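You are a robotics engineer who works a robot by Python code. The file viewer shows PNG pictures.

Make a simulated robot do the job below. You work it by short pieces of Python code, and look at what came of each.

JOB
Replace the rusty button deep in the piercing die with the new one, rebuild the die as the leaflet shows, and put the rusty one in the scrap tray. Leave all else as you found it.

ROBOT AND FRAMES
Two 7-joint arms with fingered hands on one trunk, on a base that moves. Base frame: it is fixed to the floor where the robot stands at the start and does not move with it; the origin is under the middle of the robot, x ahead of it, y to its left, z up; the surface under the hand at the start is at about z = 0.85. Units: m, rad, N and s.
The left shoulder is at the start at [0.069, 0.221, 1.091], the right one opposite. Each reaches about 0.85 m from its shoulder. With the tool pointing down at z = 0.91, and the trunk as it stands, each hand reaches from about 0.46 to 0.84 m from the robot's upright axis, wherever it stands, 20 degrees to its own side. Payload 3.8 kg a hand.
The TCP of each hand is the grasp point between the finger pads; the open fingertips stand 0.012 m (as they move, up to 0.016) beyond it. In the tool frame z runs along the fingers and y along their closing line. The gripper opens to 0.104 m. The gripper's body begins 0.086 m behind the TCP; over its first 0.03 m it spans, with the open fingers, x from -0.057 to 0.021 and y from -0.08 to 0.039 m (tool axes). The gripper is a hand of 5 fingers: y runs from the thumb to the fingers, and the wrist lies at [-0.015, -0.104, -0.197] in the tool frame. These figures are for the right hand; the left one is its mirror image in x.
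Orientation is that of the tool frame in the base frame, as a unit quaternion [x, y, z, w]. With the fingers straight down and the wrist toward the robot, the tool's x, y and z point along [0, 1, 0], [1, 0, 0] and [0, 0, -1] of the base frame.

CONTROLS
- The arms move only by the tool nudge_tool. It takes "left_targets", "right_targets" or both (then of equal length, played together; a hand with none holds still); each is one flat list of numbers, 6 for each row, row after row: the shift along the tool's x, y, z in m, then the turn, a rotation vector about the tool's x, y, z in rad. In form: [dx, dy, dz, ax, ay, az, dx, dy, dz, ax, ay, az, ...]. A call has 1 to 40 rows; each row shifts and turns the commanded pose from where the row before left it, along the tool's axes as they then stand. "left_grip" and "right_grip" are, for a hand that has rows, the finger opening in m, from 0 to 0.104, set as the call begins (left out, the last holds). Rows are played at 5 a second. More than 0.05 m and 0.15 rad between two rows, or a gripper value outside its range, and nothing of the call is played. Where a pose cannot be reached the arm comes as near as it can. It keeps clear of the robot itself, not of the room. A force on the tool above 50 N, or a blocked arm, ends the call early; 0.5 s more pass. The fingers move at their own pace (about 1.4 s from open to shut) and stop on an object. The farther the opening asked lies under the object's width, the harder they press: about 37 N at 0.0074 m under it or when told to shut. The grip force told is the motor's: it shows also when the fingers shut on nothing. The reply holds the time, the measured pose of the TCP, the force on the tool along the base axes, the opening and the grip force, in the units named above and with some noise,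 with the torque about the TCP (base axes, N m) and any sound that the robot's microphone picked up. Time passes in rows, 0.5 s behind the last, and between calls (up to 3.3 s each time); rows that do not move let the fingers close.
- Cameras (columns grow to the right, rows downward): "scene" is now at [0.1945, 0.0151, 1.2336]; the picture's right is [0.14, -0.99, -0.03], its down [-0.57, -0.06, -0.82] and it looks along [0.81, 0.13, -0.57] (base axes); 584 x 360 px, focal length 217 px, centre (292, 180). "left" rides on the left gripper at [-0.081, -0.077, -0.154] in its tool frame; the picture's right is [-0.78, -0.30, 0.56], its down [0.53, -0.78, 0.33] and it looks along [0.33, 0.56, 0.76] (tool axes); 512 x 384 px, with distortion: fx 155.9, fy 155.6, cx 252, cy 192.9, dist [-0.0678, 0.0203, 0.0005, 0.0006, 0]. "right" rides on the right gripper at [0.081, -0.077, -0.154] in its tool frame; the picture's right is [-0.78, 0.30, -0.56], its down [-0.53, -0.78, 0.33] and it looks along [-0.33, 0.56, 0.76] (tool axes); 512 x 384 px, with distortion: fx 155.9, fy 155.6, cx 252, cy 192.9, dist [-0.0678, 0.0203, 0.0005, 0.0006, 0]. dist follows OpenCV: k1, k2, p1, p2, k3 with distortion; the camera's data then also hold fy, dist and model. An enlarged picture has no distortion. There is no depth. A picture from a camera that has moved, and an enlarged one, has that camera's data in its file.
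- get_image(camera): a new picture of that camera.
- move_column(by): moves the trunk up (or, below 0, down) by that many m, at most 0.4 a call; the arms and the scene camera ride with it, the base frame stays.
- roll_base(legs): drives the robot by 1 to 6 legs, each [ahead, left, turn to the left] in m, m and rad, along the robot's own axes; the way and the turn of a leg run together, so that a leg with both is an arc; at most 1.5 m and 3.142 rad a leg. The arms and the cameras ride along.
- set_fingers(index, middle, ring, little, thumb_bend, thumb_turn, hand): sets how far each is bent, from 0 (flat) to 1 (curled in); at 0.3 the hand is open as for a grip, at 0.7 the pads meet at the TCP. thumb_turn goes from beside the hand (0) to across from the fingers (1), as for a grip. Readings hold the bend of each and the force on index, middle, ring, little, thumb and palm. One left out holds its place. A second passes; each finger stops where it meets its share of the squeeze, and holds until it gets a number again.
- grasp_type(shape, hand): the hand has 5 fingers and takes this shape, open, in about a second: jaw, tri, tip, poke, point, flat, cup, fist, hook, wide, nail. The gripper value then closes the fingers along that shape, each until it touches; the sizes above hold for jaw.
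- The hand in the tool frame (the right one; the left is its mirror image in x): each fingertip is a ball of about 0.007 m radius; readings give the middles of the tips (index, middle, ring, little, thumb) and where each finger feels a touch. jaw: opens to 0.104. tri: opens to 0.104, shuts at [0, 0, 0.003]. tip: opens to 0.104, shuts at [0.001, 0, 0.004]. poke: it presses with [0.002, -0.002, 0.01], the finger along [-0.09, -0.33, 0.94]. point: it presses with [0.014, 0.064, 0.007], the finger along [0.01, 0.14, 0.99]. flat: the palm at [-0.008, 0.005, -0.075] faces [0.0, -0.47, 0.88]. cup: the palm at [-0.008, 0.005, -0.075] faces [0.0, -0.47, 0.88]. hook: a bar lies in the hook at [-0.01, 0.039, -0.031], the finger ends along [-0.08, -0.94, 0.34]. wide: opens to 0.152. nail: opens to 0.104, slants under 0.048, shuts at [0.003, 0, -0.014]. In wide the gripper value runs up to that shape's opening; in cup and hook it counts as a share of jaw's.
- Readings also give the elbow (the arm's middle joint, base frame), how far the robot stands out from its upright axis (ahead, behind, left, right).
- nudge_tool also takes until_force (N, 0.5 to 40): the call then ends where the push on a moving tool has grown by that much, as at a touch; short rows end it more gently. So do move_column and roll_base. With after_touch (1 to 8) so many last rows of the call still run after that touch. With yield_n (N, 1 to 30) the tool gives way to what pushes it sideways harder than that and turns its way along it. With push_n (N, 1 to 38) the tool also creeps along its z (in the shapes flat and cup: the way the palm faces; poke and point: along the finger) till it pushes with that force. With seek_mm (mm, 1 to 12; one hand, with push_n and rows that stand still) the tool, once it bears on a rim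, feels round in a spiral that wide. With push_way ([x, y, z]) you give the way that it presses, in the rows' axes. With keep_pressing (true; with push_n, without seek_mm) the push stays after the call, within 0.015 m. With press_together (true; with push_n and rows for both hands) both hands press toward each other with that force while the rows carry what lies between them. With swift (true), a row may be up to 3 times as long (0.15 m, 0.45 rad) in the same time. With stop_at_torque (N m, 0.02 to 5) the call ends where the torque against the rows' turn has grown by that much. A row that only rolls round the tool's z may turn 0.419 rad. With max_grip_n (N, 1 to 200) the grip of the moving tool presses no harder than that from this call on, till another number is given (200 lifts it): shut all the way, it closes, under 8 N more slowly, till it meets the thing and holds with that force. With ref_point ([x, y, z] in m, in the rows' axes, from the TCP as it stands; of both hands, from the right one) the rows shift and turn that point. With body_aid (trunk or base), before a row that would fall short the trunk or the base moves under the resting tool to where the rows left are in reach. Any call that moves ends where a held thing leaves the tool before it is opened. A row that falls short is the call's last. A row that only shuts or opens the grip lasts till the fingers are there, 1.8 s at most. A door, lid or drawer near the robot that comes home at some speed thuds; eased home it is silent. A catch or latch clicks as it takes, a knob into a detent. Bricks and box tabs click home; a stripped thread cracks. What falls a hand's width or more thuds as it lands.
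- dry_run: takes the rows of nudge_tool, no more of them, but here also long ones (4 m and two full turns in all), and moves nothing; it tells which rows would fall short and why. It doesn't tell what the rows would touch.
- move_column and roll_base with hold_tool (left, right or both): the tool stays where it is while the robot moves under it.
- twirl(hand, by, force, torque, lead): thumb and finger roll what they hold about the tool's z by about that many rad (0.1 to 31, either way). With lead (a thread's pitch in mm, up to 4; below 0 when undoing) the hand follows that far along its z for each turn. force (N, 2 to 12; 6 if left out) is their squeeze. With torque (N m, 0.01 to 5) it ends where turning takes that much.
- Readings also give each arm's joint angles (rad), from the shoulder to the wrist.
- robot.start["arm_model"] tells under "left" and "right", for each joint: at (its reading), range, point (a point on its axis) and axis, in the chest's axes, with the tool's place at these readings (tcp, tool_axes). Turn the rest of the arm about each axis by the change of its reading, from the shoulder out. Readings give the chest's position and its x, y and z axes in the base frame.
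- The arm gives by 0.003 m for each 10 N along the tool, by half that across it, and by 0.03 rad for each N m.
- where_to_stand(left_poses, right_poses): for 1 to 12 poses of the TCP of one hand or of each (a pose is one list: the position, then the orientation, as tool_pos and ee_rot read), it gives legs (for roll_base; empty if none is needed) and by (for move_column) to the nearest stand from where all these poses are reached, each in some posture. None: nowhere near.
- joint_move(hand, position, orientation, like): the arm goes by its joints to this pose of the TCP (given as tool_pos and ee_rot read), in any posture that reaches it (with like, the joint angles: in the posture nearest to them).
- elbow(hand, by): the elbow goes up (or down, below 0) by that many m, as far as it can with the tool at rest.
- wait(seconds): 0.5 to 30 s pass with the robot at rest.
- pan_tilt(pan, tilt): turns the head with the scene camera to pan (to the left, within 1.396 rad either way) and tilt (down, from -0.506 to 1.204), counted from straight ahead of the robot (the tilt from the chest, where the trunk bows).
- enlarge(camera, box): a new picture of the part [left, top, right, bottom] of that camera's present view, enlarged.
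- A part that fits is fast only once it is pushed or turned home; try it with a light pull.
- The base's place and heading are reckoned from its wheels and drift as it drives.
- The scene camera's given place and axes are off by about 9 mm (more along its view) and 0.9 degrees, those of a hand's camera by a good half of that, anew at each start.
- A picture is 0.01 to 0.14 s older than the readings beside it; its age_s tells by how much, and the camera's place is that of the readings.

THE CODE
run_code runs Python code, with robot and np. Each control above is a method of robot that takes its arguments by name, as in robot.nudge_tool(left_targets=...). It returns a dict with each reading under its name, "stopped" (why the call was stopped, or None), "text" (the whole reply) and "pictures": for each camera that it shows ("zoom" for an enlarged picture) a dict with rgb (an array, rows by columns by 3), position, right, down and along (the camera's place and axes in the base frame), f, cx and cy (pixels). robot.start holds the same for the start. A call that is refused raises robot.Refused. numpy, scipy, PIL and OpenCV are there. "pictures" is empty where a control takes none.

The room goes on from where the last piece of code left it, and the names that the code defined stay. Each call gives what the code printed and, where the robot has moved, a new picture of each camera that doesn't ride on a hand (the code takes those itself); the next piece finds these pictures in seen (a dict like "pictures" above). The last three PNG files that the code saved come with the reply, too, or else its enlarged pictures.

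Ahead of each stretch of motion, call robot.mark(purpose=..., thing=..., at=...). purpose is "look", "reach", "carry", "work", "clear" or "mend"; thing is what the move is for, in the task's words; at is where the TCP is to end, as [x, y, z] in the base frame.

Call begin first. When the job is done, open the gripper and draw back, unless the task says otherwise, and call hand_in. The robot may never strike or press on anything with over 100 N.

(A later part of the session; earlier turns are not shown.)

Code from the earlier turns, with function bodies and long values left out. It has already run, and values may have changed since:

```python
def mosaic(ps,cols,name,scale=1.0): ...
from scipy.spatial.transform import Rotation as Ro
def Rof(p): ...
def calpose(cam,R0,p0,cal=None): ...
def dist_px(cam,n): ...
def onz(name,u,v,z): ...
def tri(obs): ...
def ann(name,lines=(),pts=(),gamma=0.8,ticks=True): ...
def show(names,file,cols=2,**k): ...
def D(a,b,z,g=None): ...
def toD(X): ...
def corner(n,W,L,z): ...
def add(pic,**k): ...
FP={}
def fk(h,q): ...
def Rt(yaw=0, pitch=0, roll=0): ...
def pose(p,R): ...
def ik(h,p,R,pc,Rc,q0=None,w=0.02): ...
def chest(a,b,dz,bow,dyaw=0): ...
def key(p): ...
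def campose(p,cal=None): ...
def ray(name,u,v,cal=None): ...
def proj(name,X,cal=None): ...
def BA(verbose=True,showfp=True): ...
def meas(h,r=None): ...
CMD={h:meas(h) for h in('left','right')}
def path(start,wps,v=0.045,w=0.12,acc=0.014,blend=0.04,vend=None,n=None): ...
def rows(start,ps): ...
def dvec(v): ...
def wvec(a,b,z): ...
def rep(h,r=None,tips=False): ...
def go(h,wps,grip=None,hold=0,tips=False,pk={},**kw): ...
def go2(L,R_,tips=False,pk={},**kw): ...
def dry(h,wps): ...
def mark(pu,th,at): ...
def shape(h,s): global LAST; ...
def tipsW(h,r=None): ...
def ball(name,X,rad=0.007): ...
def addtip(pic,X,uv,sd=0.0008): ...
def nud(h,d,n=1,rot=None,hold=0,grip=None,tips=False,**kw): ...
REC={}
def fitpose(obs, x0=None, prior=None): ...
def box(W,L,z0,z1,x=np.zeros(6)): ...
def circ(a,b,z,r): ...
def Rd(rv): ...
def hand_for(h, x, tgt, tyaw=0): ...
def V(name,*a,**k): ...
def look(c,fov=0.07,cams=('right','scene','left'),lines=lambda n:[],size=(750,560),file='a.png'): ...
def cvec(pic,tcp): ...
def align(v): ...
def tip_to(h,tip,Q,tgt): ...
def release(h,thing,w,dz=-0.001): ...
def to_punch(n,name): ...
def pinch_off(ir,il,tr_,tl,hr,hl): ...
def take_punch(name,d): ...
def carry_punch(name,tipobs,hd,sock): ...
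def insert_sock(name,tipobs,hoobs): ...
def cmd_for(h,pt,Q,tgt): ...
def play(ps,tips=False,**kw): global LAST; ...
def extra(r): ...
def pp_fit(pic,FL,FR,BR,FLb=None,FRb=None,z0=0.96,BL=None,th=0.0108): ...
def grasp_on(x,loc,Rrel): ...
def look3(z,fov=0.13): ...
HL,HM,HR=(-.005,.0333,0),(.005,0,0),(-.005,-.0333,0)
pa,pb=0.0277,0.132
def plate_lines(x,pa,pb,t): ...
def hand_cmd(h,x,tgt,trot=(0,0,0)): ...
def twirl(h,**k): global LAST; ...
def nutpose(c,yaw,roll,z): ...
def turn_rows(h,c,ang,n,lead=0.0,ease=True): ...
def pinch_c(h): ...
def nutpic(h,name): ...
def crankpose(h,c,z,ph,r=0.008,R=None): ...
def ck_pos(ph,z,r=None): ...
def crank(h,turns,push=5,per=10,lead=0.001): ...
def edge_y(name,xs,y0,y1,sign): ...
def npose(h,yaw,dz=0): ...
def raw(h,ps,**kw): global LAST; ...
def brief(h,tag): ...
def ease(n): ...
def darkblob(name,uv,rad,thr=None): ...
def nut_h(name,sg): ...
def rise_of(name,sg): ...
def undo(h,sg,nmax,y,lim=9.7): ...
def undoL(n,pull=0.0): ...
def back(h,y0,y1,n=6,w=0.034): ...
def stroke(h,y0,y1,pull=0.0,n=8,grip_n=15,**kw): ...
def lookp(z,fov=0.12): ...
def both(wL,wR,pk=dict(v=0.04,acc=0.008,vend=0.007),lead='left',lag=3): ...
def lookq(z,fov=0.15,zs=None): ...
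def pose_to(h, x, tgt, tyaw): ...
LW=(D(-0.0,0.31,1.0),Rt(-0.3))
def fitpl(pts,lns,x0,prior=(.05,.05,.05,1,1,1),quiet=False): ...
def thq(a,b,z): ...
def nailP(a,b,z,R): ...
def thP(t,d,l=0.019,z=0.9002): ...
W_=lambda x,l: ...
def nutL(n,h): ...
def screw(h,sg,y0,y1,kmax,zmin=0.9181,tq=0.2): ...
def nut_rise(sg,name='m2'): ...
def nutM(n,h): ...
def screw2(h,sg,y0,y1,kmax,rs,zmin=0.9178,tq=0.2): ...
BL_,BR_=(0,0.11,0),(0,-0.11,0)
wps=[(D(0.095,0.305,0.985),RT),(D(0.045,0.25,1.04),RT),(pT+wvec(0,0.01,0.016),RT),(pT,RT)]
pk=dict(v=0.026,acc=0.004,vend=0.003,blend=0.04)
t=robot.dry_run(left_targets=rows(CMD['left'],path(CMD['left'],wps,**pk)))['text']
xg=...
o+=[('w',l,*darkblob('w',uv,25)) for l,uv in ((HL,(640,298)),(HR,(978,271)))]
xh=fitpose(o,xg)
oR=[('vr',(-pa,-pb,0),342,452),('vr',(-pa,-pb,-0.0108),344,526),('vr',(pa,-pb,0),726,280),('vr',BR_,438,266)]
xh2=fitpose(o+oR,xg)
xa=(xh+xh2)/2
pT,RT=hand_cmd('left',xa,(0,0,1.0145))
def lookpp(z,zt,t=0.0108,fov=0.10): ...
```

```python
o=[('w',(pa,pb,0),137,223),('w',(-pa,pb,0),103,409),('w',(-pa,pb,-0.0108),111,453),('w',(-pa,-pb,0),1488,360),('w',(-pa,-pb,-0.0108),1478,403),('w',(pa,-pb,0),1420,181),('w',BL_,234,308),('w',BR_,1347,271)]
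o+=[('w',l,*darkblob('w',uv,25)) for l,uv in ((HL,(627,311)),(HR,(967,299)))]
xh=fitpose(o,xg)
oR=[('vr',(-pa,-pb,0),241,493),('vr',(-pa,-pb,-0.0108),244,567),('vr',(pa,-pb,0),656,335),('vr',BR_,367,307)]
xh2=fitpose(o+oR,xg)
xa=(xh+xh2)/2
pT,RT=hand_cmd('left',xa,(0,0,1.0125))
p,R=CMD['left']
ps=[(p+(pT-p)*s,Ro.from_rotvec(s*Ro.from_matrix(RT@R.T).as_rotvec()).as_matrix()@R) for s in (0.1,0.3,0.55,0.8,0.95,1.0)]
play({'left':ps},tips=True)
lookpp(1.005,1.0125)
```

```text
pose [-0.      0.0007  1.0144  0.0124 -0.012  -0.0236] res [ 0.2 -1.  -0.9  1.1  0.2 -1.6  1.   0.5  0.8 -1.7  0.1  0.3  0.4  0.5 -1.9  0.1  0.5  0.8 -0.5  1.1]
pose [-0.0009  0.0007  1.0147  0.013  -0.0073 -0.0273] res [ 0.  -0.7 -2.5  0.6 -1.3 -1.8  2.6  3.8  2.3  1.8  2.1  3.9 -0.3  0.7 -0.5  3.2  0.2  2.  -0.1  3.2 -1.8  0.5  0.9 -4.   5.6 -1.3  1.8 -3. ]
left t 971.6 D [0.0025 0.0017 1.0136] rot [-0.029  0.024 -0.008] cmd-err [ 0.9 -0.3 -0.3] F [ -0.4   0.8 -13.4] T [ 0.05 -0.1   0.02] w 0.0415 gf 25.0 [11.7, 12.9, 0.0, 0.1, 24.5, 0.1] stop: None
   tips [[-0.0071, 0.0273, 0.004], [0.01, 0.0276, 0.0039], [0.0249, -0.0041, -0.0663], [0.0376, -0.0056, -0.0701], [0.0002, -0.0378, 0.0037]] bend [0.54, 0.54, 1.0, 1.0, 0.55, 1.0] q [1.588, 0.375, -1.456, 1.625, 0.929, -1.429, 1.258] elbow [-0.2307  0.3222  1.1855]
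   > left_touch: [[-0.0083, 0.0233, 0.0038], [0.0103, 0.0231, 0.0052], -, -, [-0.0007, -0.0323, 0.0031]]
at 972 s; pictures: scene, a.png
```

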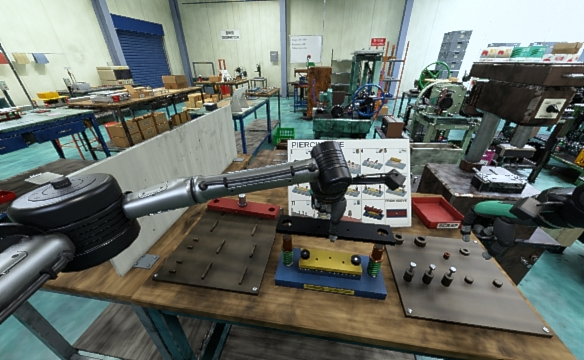

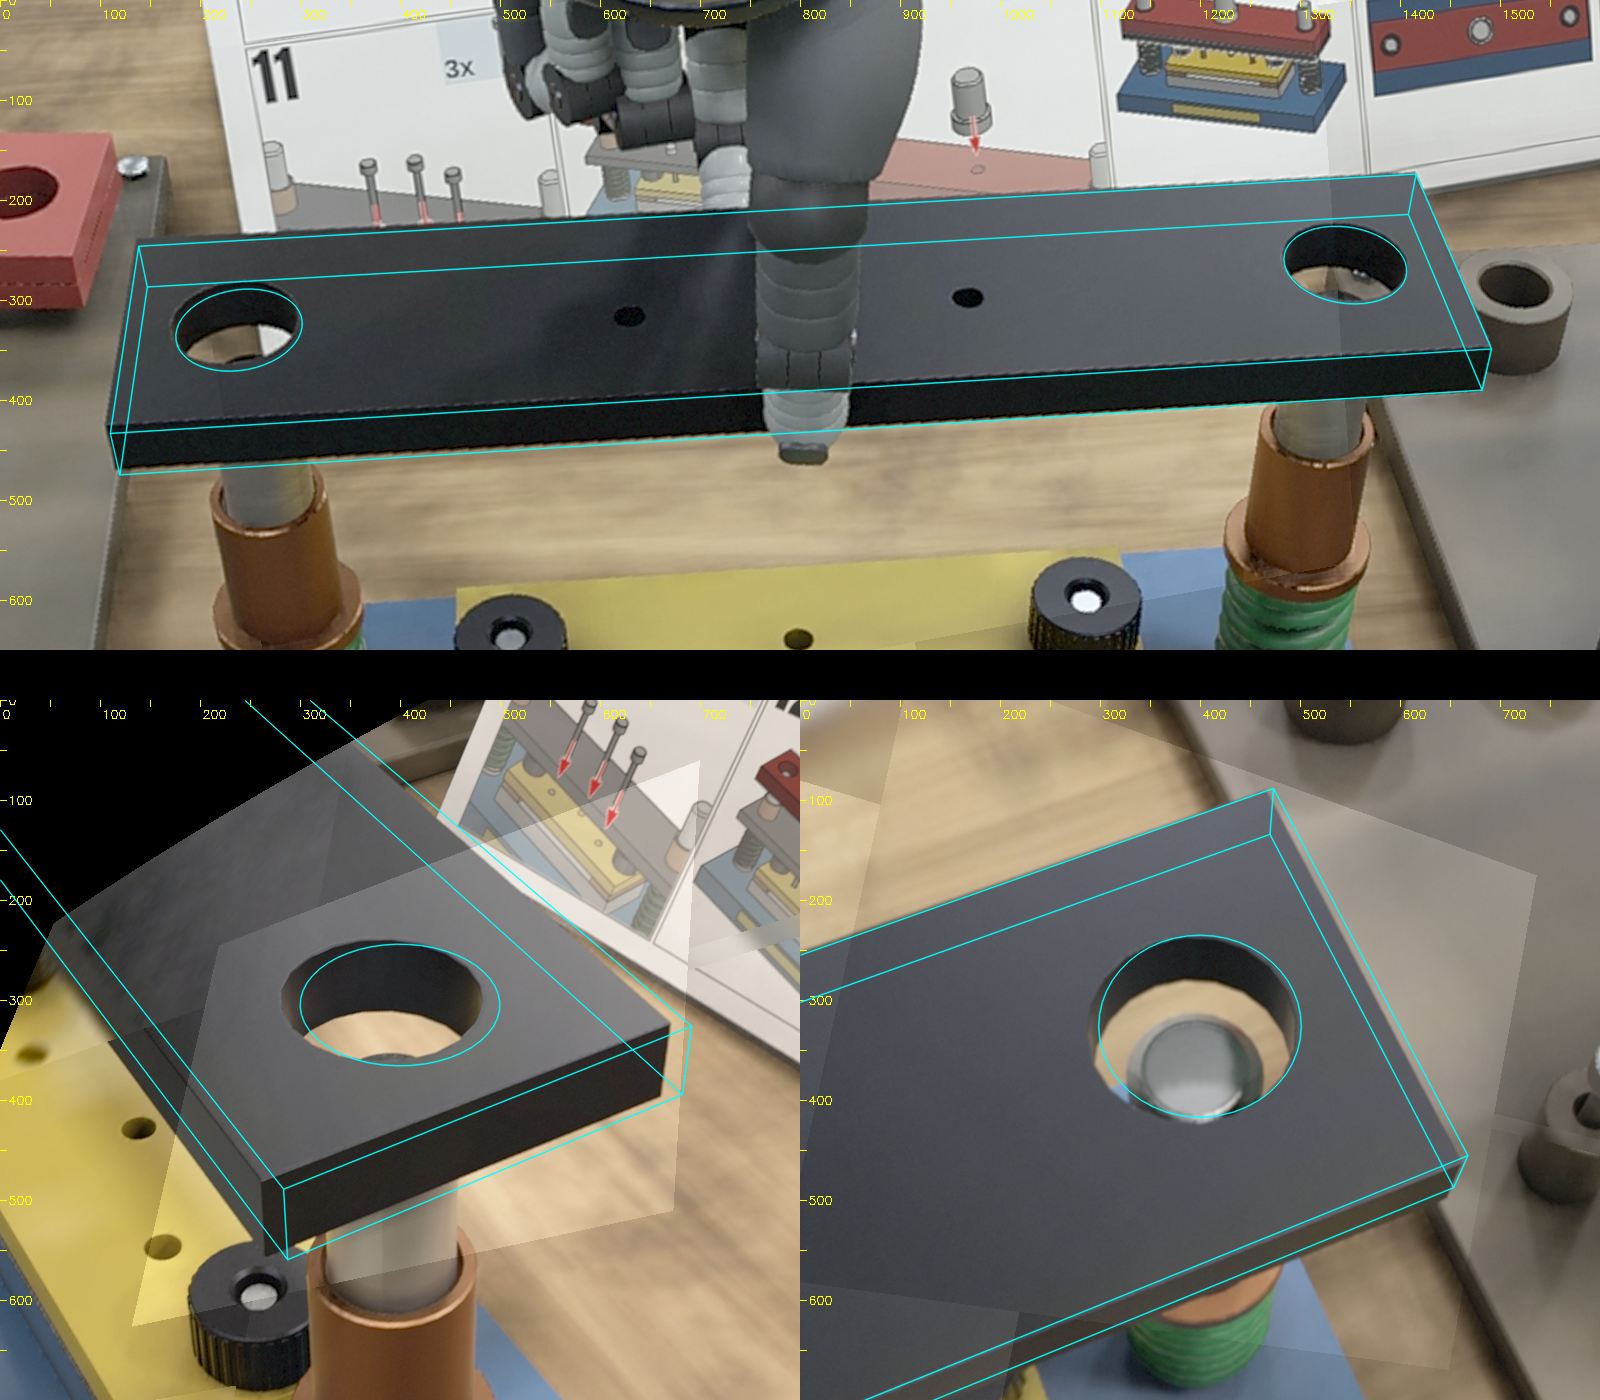

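```python
p,R=CMD['left']; R2=Rd((0,0,0.006))@R
go('left',[(p+wvec(0.0002,-0.0003,-0.008),R2),(p+wvec(0.0002,-0.0003,-0.0335),R2)],pk=dict(v=0.005,acc=0.002,vend=0.002,blend=0.002),until_force=5,tips=True)
lookpp(0.972,0.980,fov=0.08)
```

```text
left t 973.8 D [0.0027 0.001  0.9789] rot [-0.04   0.03   0.002] cmd-err [ 0.9 -0.6 -1.5] F [ -0.5  -0.1 -12.7] T [-0.01 -0.07 -0.01] w 0.0414 gf 25.5 [11.5, 12.8, 0.0, 0.1, 24.4, 0.0] stop: None
   tips [[-0.0071, 0.0273, 0.004], [0.01, 0.0276, 0.0039], [0.0249, -0.0041, -0.0663], [0.0376, -0.0056, -0.0701], [0.0002, -0.0378, 0.0037]] bend [0.54, 0.54, 1.0, 1.0, 0.55, 1.0] q [1.536, 0.377, -1.489, 1.616, 0.883, -1.381, 1.288] elbow [-0.2348  0.3269  1.1708]
   > left_touch: [[-0.0087, 0.0236, 0.0046], [0.0098, 0.0227, 0.0047], -, -, [-0.0004, -0.0338, 0.0027]]
at 974 s; pictures: scene, a.png
```

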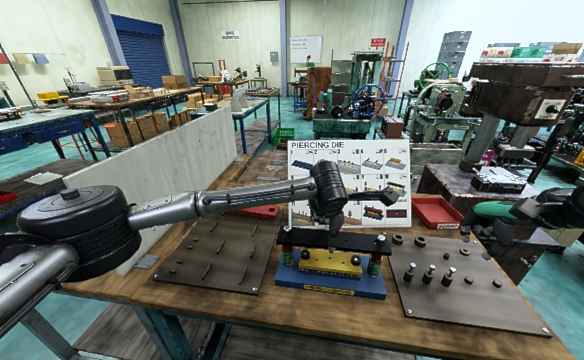

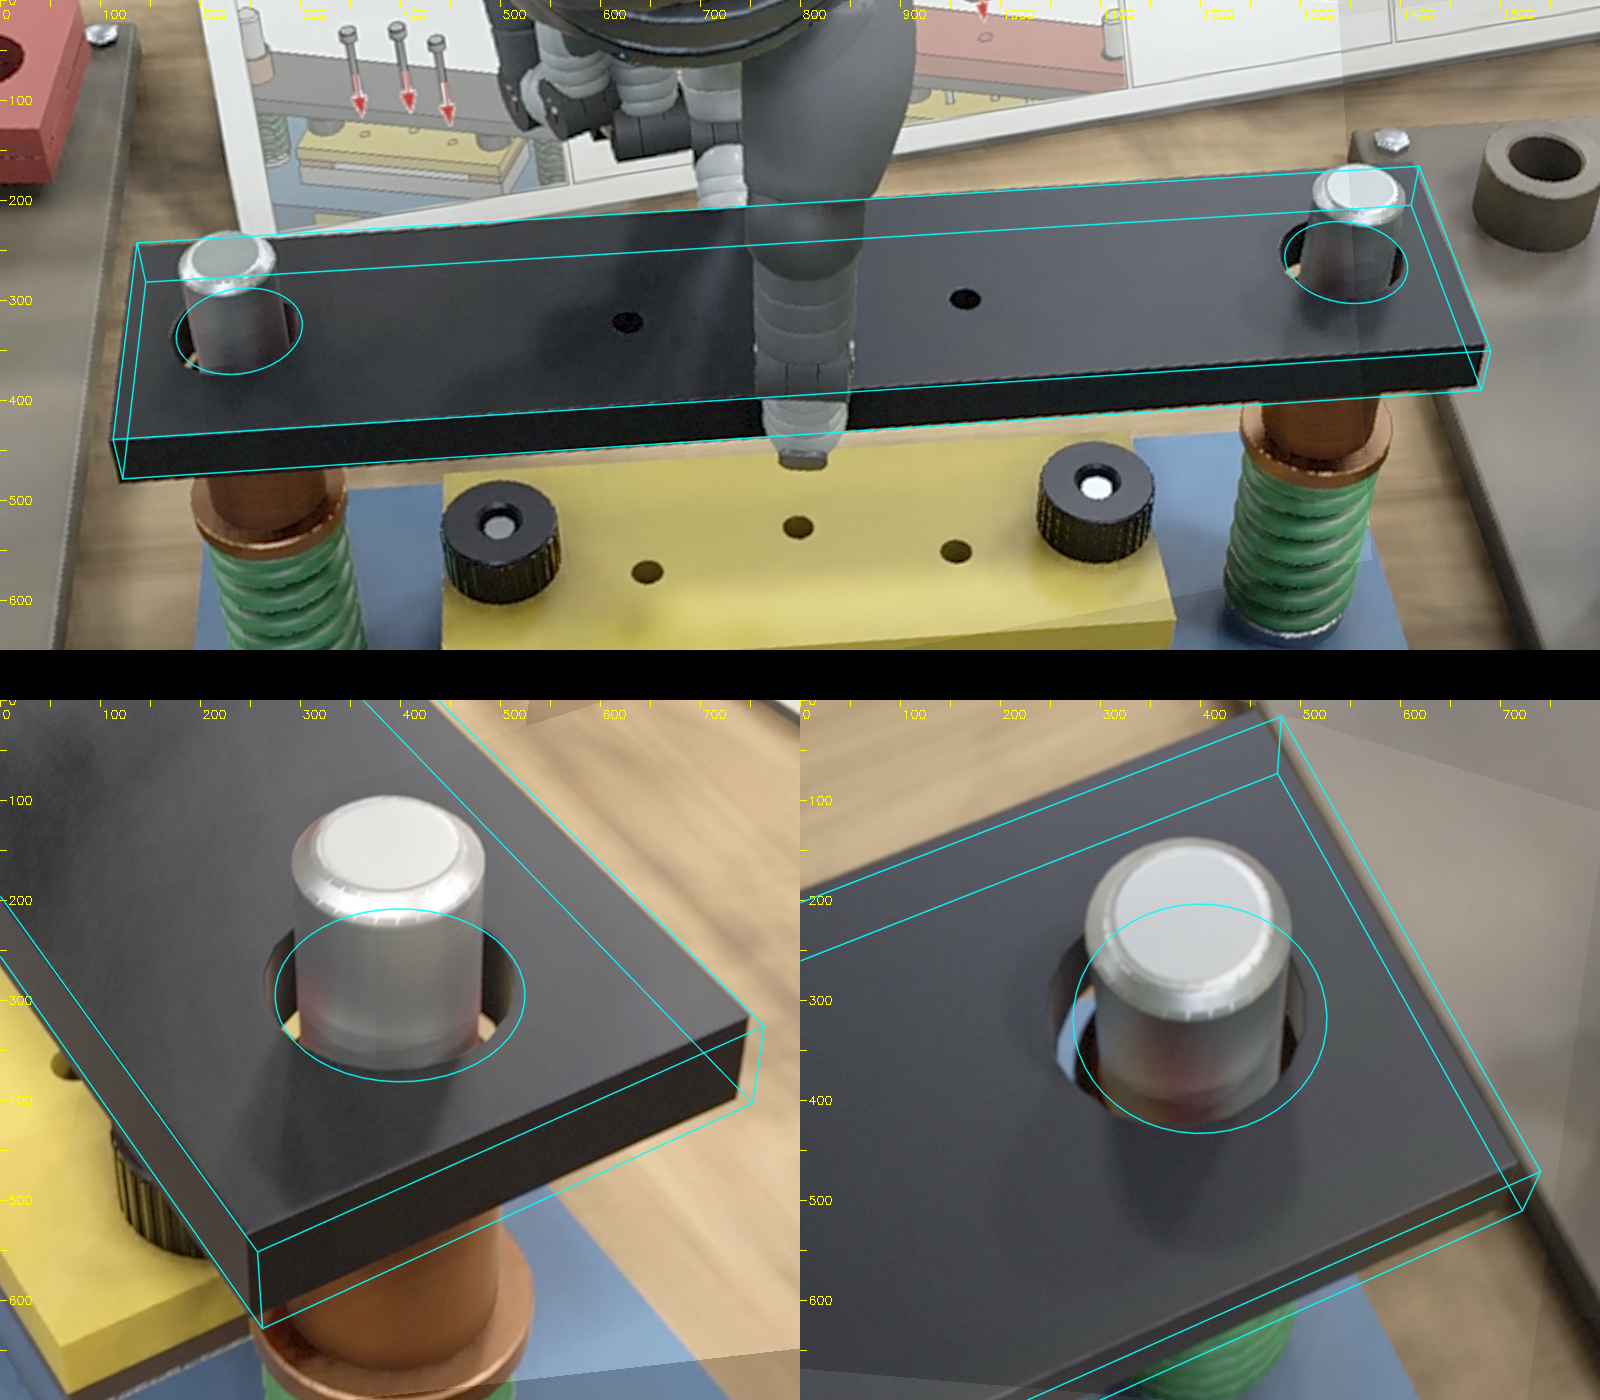

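```python
xg=np.array([0,0,0.98,0,0,0])
o=[('w',(pa,pb,0),134,243),('w',(-pa,pb,0),109,441),('w',(-pa,pb,-0.0108),118,483),('w',(-pa,-pb,0),1485,343),('w',(-pa,-pb,-0.0108),1476,384),('w',(pa,-pb,0),1413,162)]
o+=[('w',l,*darkblob('w',uv,25)) for l,uv in ((HL,(628,323)),(HR,(965,299)))]
oR=[('vr',(-pa,-pb,0),247+11,535+3),('vr',(-pa,-pb,-0.0108),251+11,612+3),('vr',(pa,-pb,0),749+11,314+3)]
xh=fitpose(o,xg); xh2=fitpose(o+oR,xg)
xa=(xh+2*xh2)/3
pT,RT=hand_cmd('left',xa,(0,0,0.9795))
zs=[0,-0.001,-0.0025,-0.004,-0.006,-0.008,-0.011,-0.015,-0.019,-0.023,-0.027,-0.030,-0.032,-0.034,-0.036]
mark('carry','punch plate down the bushes onto their flanges',pT+[0,0,-0.033])
play({'left':[(pT,RT)]+[(pT+[0,0,z],RT) for z in zs]},until_force=7,tips=True)
p,R=meas('left'); lookpp(p[2]-0.004,p[2]+0.001,fov=0.08)
```

```text
pose [ 0.0007  0.001   0.98   -0.005   0.0016  0.0034] res [-1.5  2.1  0.1  0.2  1.1 -2.4  0.3  1.5  0.2 -0.   0.1 -1.2  0.2 -0.1 -0.6  0. ]
pose [ 0.0002  0.0009  0.9801 -0.0035  0.0087  0.0023] res [-1.5  2.6 -0.6 -0.5  0.3 -2.7  1.2  3.2  1.2  1.9  0.9  1.6  0.3  0.6 -0.1  1.3 -0.2 -1.  -0.  -0.2  2.6 -1.8]
left t 977.3 D [ 0.0013 -0.      0.9466] rot [-0.034  0.015  0.002] cmd-err [-0.  -0.7  2.7] F [ 1.6  1.9 -7.9] T [ 0.03 -0.12  0.02] w 0.0414 gf 25.0 [12.3, 13.3, 0.0, 0.0, 24.2, 0.0] stop: None
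   tips [[-0.0071, 0.0273, 0.004], [0.01, 0.0276, 0.0039], [0.0249, -0.0041, -0.0663], [0.0376, -0.0056, -0.0701], [0.0012, -0.0362, 0.003]] bend [0.54, 0.54, 1.0, 1.0, 0.55, 1.0] q [1.487, 0.367, -1.532, 1.607, 0.812, -1.339, 1.326] elbow [-0.2368  0.3239  1.1567]
   > left_touch: [[-0.0074, 0.0234, 0.0042], [0.0099, 0.0234, 0.0053], -, -, [0.0018, -0.0329, 0.0029]]
at 977 s; pictures: scene, a.png
```

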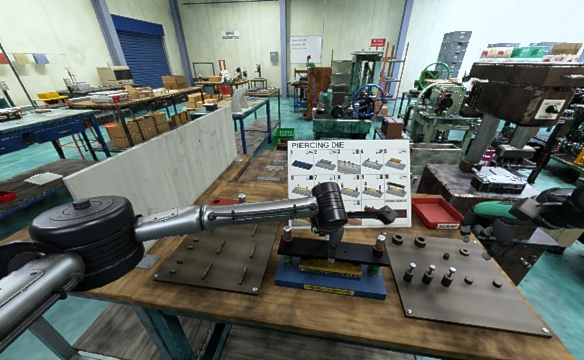

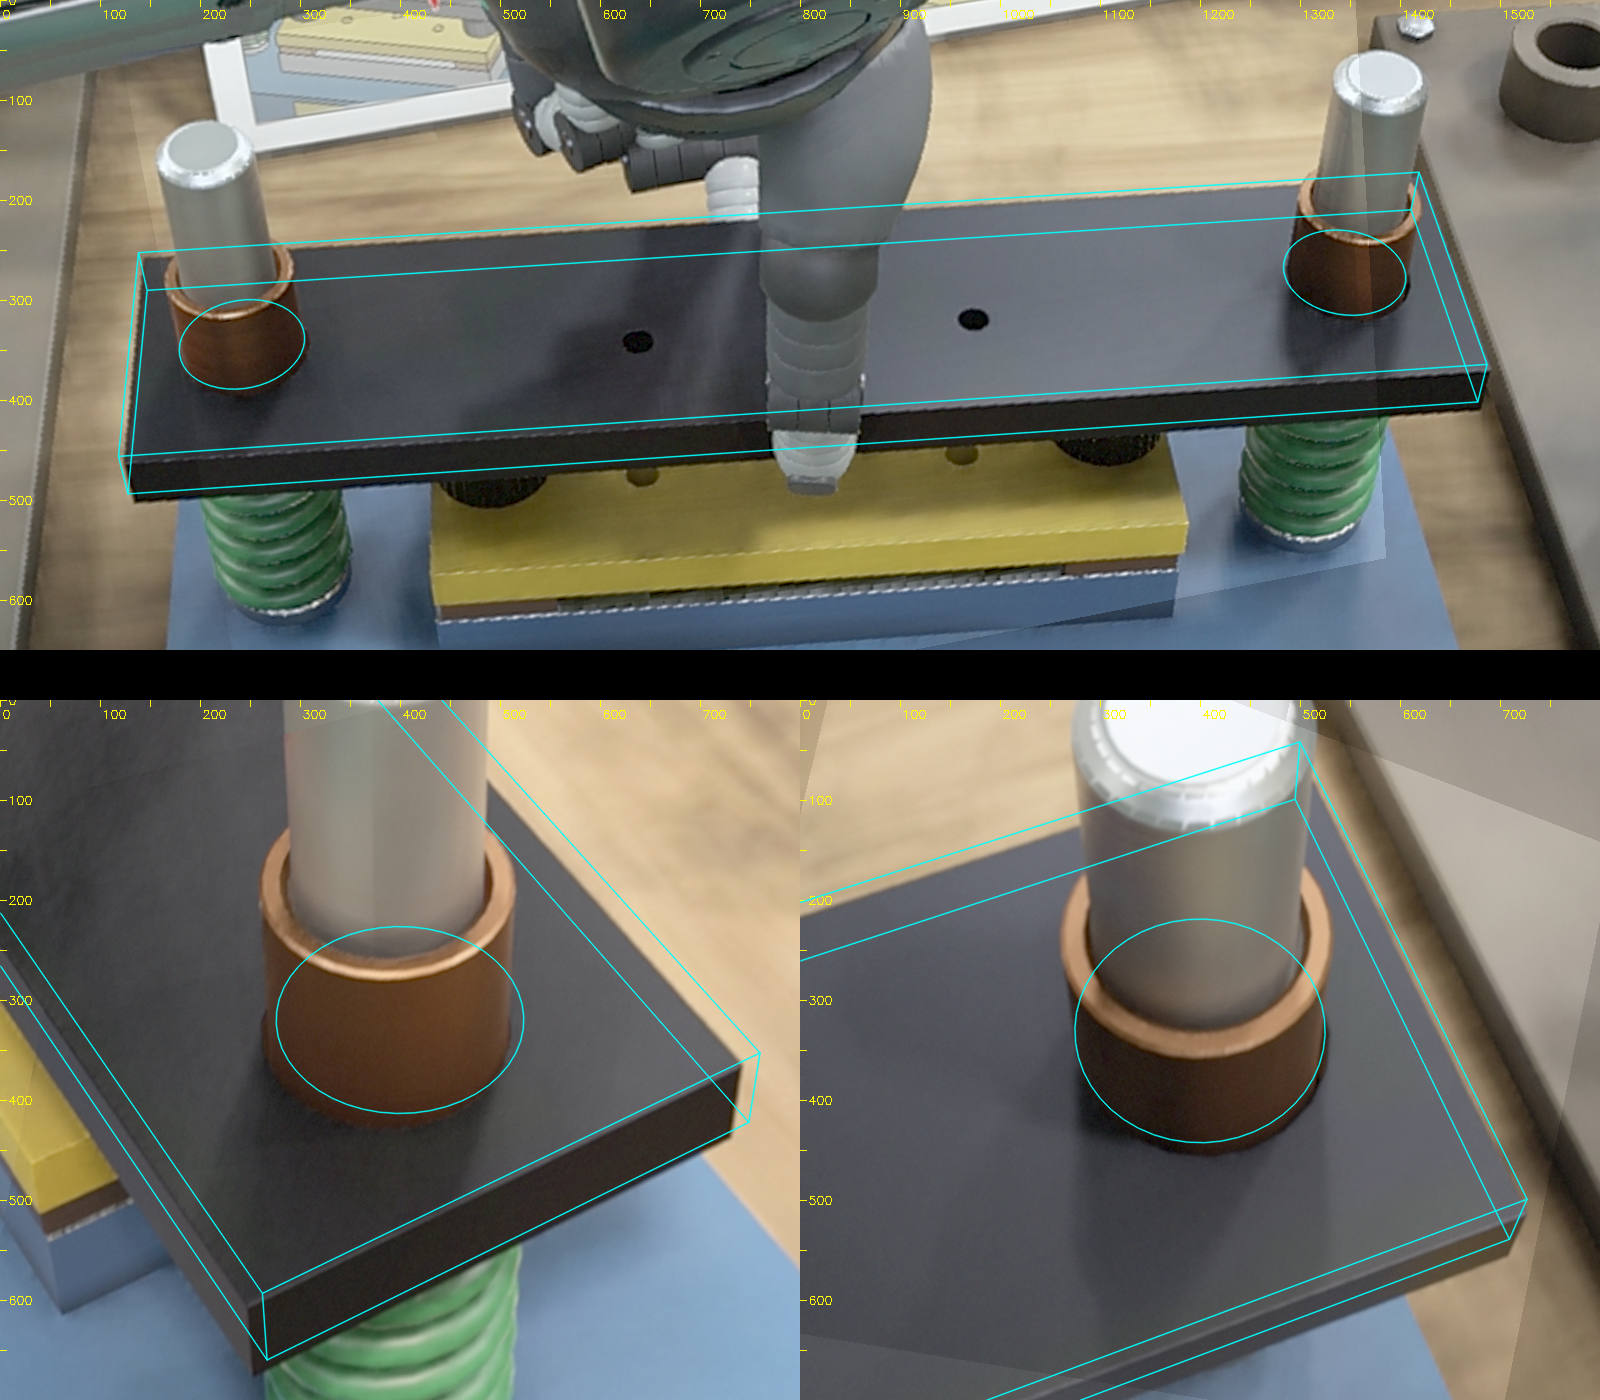

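```python
nud('left',(0.0003,0.0004,-0.0025),2)
CMD['left']=(CMD['left'][0]*0.5+meas('left')[0]*0.5,CMD['left'][1])
release('left','punch plate on the bushes',0.07,dz=0.0)
print([toD(FP[k]).round(4) for k in ('sock1','sock2','sock3','puR','puM','puL')]); print({k:(toD(v[0]).round(4),dvec(Ro.from_matrix(v[1]@Rt().T).as_rotvec()).round(3)) for k,v in REC.items() if k in('puR_grasp','sock_place','top_grasp','top_place')})
V('w','scene',D(0.005,-0.245,0.90),0.15,(1500,800),maxtiles=6); V('vr','right',D(0.005,-0.245,0.90),0.15,(1500,800),maxtiles=8)
mosaic([ann(n,gamma=.7) for n in ('w','vr')],1,'a.png')
```

```text
left t 977.7 D [0.0014 0.0002 0.9461] rot [-0.034  0.015 -0.001] cmd-err [-0.3 -0.9  4.7] F [ 2.  -0.8 -1.8] T [ 0.  -0.1  0. ] w 0.0418 gf 25.3 [12.3, 14.5, 0.0, 0.0, 25.0, 0.1] stop: None
   > left_touch: [[-0.0079, 0.0233, 0.004], [0.0092, 0.0234, 0.0046], -, -, [0.0011, -0.0338, 0.003]]
left t 981.3 D [ 0.0018 -0.0007  0.946 ] rot [-0.027  0.02  -0.001] cmd-err [ 0.2 -1.4  2.3] F [-0.2 -0.1  0.2] T [ 0.02 -0.02  0.02] w 0.0713 gf 0.0 [0.0, 0.0, 0.0, 0.0, 0.0, 0.0] stop: None
   > left_mean force: [0.23, 0.1, -1.28]
   > right_mean force: [-0.04, -0.1, 0.06]
[array([ 0.005 , -0.2004,  0.891 ]), array([ 0.0051, -0.2453,  0.891 ]), array([ 0.0056, -0.2905,  0.8907]), array([-0.0049, -0.0332,  0.9545]), array([0.0051, 0.0001, 0.9546]), array([-0.0048,  0.0333,  0.9546])]
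{'top_grasp': (array([0.0021, 0.0001, 0.9589]), array([0.001, 0.002, 0.002])), 'top_place': (array([0.2062, 0.3108, 0.9206]), array([ 0.026, -0.052, -0.013])), 'puR_grasp': (array([-0.0065, -0.0364,  0.94  ]), array([0.   , 0.   , 0.002])), 'sock_place': (array([ 0.004 , -0.205 ,  0.9037]), array([0.023, 0.062, 0.002]))}
at 981 s; pictures: scene, a.png
```

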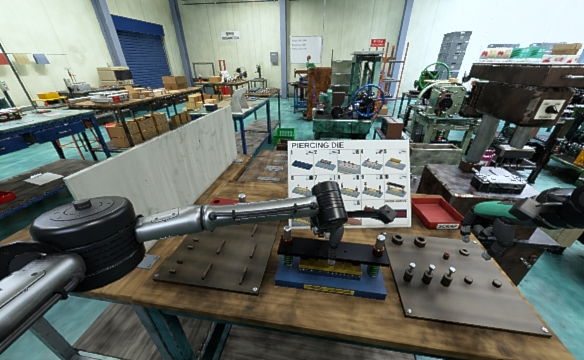

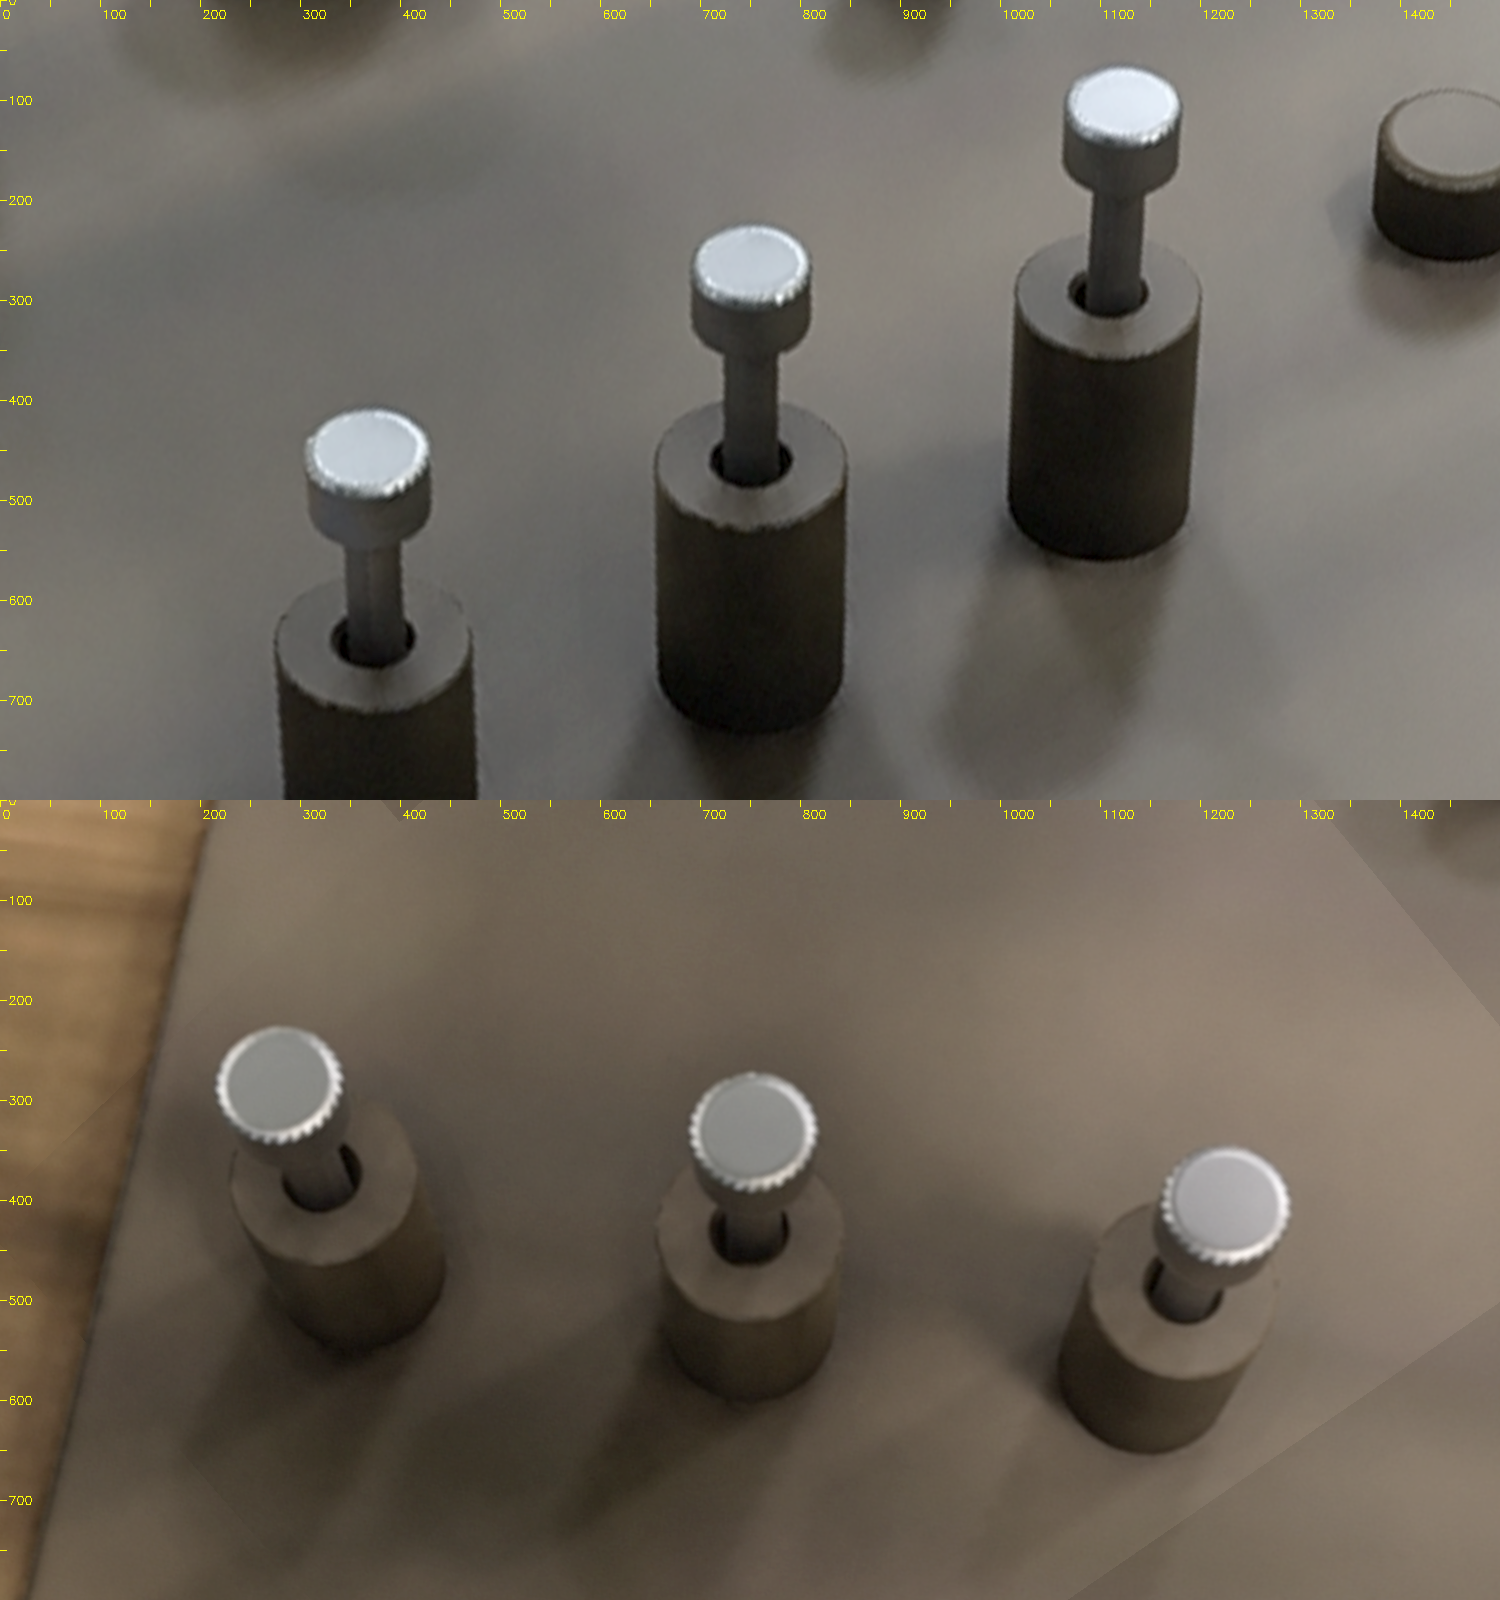

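```python
HD={}
for k,(s,r_) in {'L':((1123,103),(1225,404)),'M':((752,263),(753,330)),'R':((368,450),(280,283))}.items():
    X,e=tri([('w',*s),('vr',*r_)]); HD[k]=toD(X); print(k,toD(X),e)
PCt=np.array([0.0005,0.0005,0.0038])
def over(k,z,R=Rt(0)): return (D(HD[k][0],HD[k][1],z)-R@PCt,R)
p,R=CMD['left']=meas('left')
wL=[(p+[0,0,0.045],R),(D(0.005,0.04,1.035),Rt(-0.1)),(D(0.01,0.18,1.04),Rt(-0.25)),LW]
wR=[over('L',0.955),over('L',0.928)]
B=path(CMD['left'],wL,v=0.04,acc=0.007,vend=0.008,blend=0.035); n=len(B)
A=path(CMD['right'],wR,v=0.02,acc=0.005,vend=0.004,blend=0.03); A=[CMD['right']]*(n-len(A))+A
print(n,len(A),min(np.linalg.norm(a[0]+a[1]@[0.081,-0.077,-0.154]-b[0]-b[1]@[-0.081,-0.077,-0.154]) for a,b in zip(A,B)).round(3),robot.dry_run(left_targets=rows(CMD['left'],B),right_targets=rows(CMD['right'],A))['text'].split('\n')[0])
mark('reach','punch for the left hole',over('L',0.913)[0])
play({'left':B,'right':A},right_grip=0.024,tips=True)
h=HD['L']; look(D(h[0],h[1],0.92),0.06,cams=('right','scene'),lines=lambda n:[circ(h[0],h[1],h[2],0.006)])
T=tipsW('right'); print([toD(T[i]).round(4) for i in (0,4)])
```

```text
L [ 0.0035 -0.2895  0.9186] [0.0001 0.0001]
M [ 0.0051 -0.2453  0.9181] [0. 0.]
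R [ 0.0041 -0.2002  0.9175] [0.0001 0.0001]
15 15 0.183 every row is in reach
left t 984.7 D [0.0013 0.312  0.9932] rot [-0.008 -0.007 -0.301] cmd-err [ 1.3  2.  -6.8] F [-0.1  0.3  0.2] T [-0.03  0.01  0.02] w 0.0713 gf 0.0 [0.0, 0.0, 0.0, 0.0, 0.1, 0.0] stop: None
   tips [[-0.0077, 0.0412, 0.0036], [0.0082, 0.0421, 0.004], [0.025, -0.0073, -0.0563], [0.037, -0.0092, -0.062], [0.0, -0.0448, 0.0029]] bend [0.43, 0.43, 0.95, 0.96, 0.43, 0.99] q [1.445, 1.218, -1.354, 1.789, 1.319, -0.972, 0.316] elbow [-0.3878  0.5083  1.1819]
right t 984.7 D [ 0.0024 -0.289   0.9308] rot [ 0.001  0.002 -0.003] cmd-err [-0.6  1.1 -1. ] F [-0.4  0.3  0. ] T [-0.02  0.    0.02] w 0.0228 gf 0.2 [0.0, 0.1, 0.0, 0.1, 0.0, 0.0] stop: None
   tips [[0.0004, 0.019, 0.0041], [-0.0081, -0.0042, -0.0468], [-0.0245, -0.0069, -0.0554], [-0.0364, -0.0081, -0.0619], [-0.0004, -0.0199, 0.0023]] bend [0.6, 0.93, 0.95, 0.96, 0.62, 1.0] q [0.927, 1.136, -0.901, 1.799, 0.923, -1.086, 0.642] elbow [-0.396  -0.4539  1.1195]
[array([ 0.0214, -0.2886,  0.9267]), array([-0.0175, -0.2893,  0.9285])]
at 985 s; pictures: scene, a.png
```

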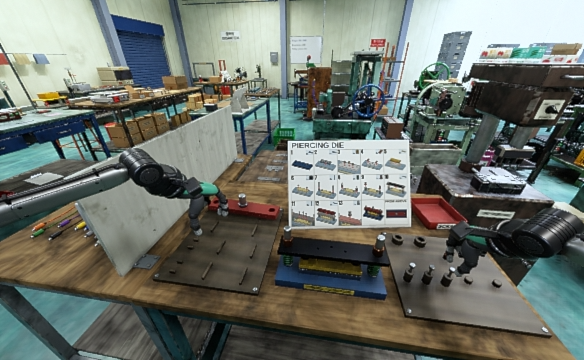

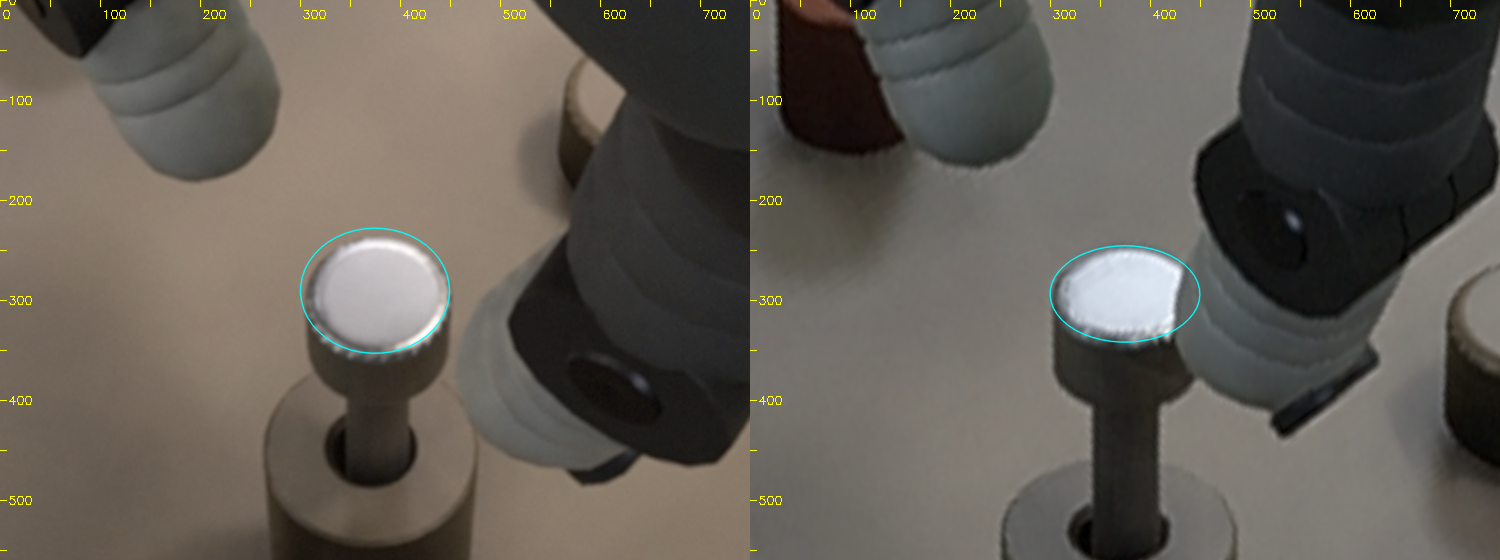

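```python
ti=toD(tri([('vr',195,98),('vs',215,85)])[0]); tt=toD(tri([('vr',552,378),('vs',520,322)])[0]); hd=toD(tri([('vr',378,294),('vs',375,291)])[0])
print(ti,tt,(ti+tt)/2,hd)
```

```text
[ 0.0213 -0.2876  0.9299] [-0.0161 -0.288   0.9292] [ 0.0026 -0.2878  0.9295] [ 0.0024 -0.2887  0.92  ]
at 985 s; pictures: none, as the robot has not moved
```

```python
nud('right',(0,-0.0012,-0.0138),3)
p,R=CMD['right']
play({'right':[(p,R)]*2},right_grip=0.0,max_grip_n=5,tips=True)
look(D(h[0],h[1],0.912),0.06,cams=('right','scene'))
```

```text
right t 985.7 D [ 0.0029 -0.2903  0.9191] rot [ 0.001  0.002 -0.001] cmd-err [0.2 0.6 1.5] F [-0.  -0.5  0.4] T [-0.01  0.03  0.02] w 0.0228 gf 0.1 [0.0, 0.1, 0.1, 0.0, 0.0, 0.0] stop: None
right t 987.2 D [ 0.003  -0.2903  0.9193] rot [-0.002  0.001 -0.001] cmd-err [0.2 0.3 1.1] F [-1.1  0.4  0. ] T [ 0.03 -0.02  0.01] w 0.008 gf 5.1 [4.7, 0.0, 0.1, 0.0, 4.5, 0.1] stop: None
   tips [[0.0008, 0.0109, 0.004], [-0.0076, -0.0031, -0.0533], [-0.025, -0.0066, -0.061], [-0.0361, -0.0082, -0.0669], [0.0002, -0.0112, 0.0034]] bend [0.66, 0.97, 0.99, 1.0, 0.67, 1.0] q [0.906, 1.133, -0.908, 1.791, 0.904, -1.058, 0.648] elbow [-0.3976 -0.4536  1.1185]
   > left_mean force: [-0.08, -0.02, -0.1]
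   > right_mean force: [0.44, 0.05, 0.06]
   > right_touch: [[-0.0005, 0.0062, 0.0043], -, -, -, [-0.0004, -0.0051, 0.0031]]
at 987 s; pictures: scene, a.png
```

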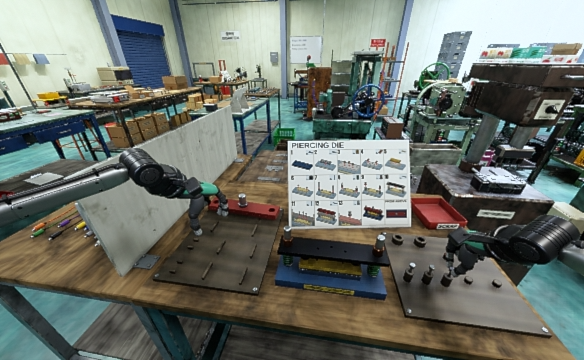

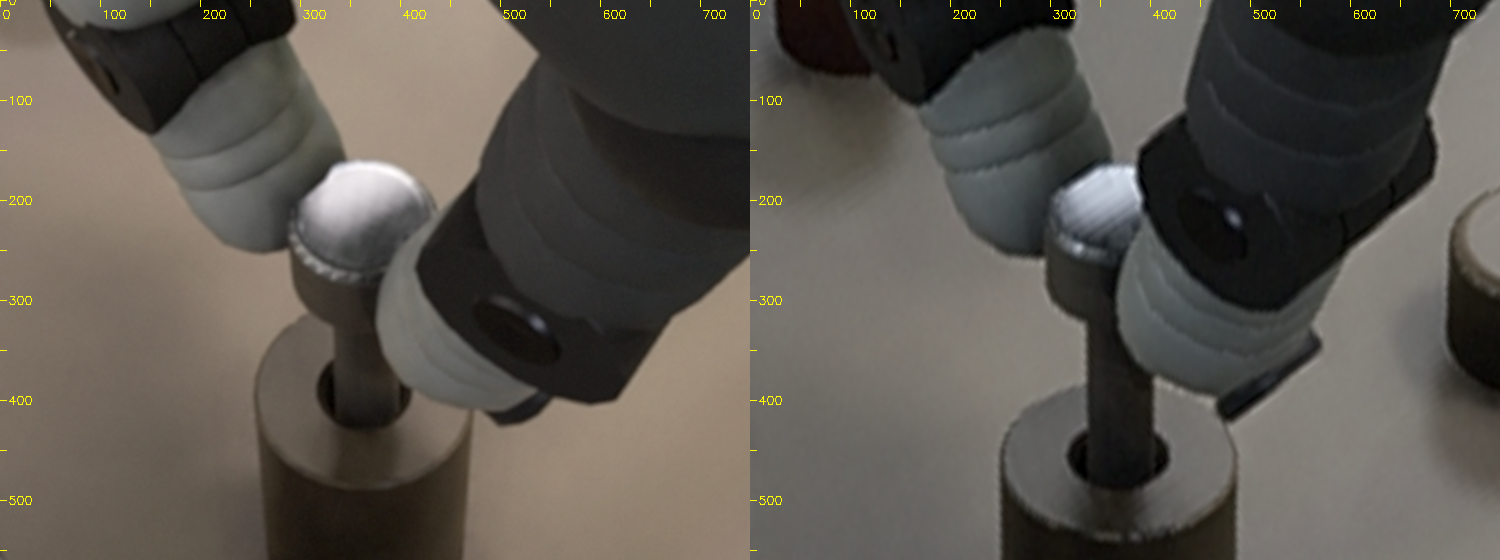

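```python
p,R=CMD['right']
mark('carry','punch to the left hole of the punch plate',D(-0.005,0.0333,0.96))
go('right',[(p+[0,0,0.045],R)],pk=dict(v=0.014,acc=0.004,vend=0.008),tips=True)
p,R=meas('right'); look(p+[0,0,-0.027],0.10,cams=('right','scene'),size=(750,750))
```

```text
right t 988.7 D [ 0.0028 -0.2905  0.9631] rot [ 0.     0.    -0.001] cmd-err [-0.1  0.  -0.5] F [ 0.4  0.1 -0.1] T [-0.03 -0.01 -0.02] w 0.0073 gf 4.6 [4.9, 0.0, 0.1, 0.1, 5.0, 0.0] stop: None
   tips [[0.0008, 0.0109, 0.004], [-0.0083, -0.0025, -0.0568], [-0.0256, -0.0056, -0.0636], [-0.0374, -0.0064, -0.0691], [0.0002, -0.0112, 0.0034]] bend [0.66, 1.0, 1.0, 1.0, 0.68, 1.0] q [0.967, 1.145, -0.862, 1.82, 0.967, -1.152, 0.621] elbow [-0.3948 -0.4557  1.1274]
   > right_touch: [[-0.0009, 0.0072, 0.004], -, -, -, [0.0004, -0.0058, 0.0028]]
at 989 s; pictures: scene, a.png
```

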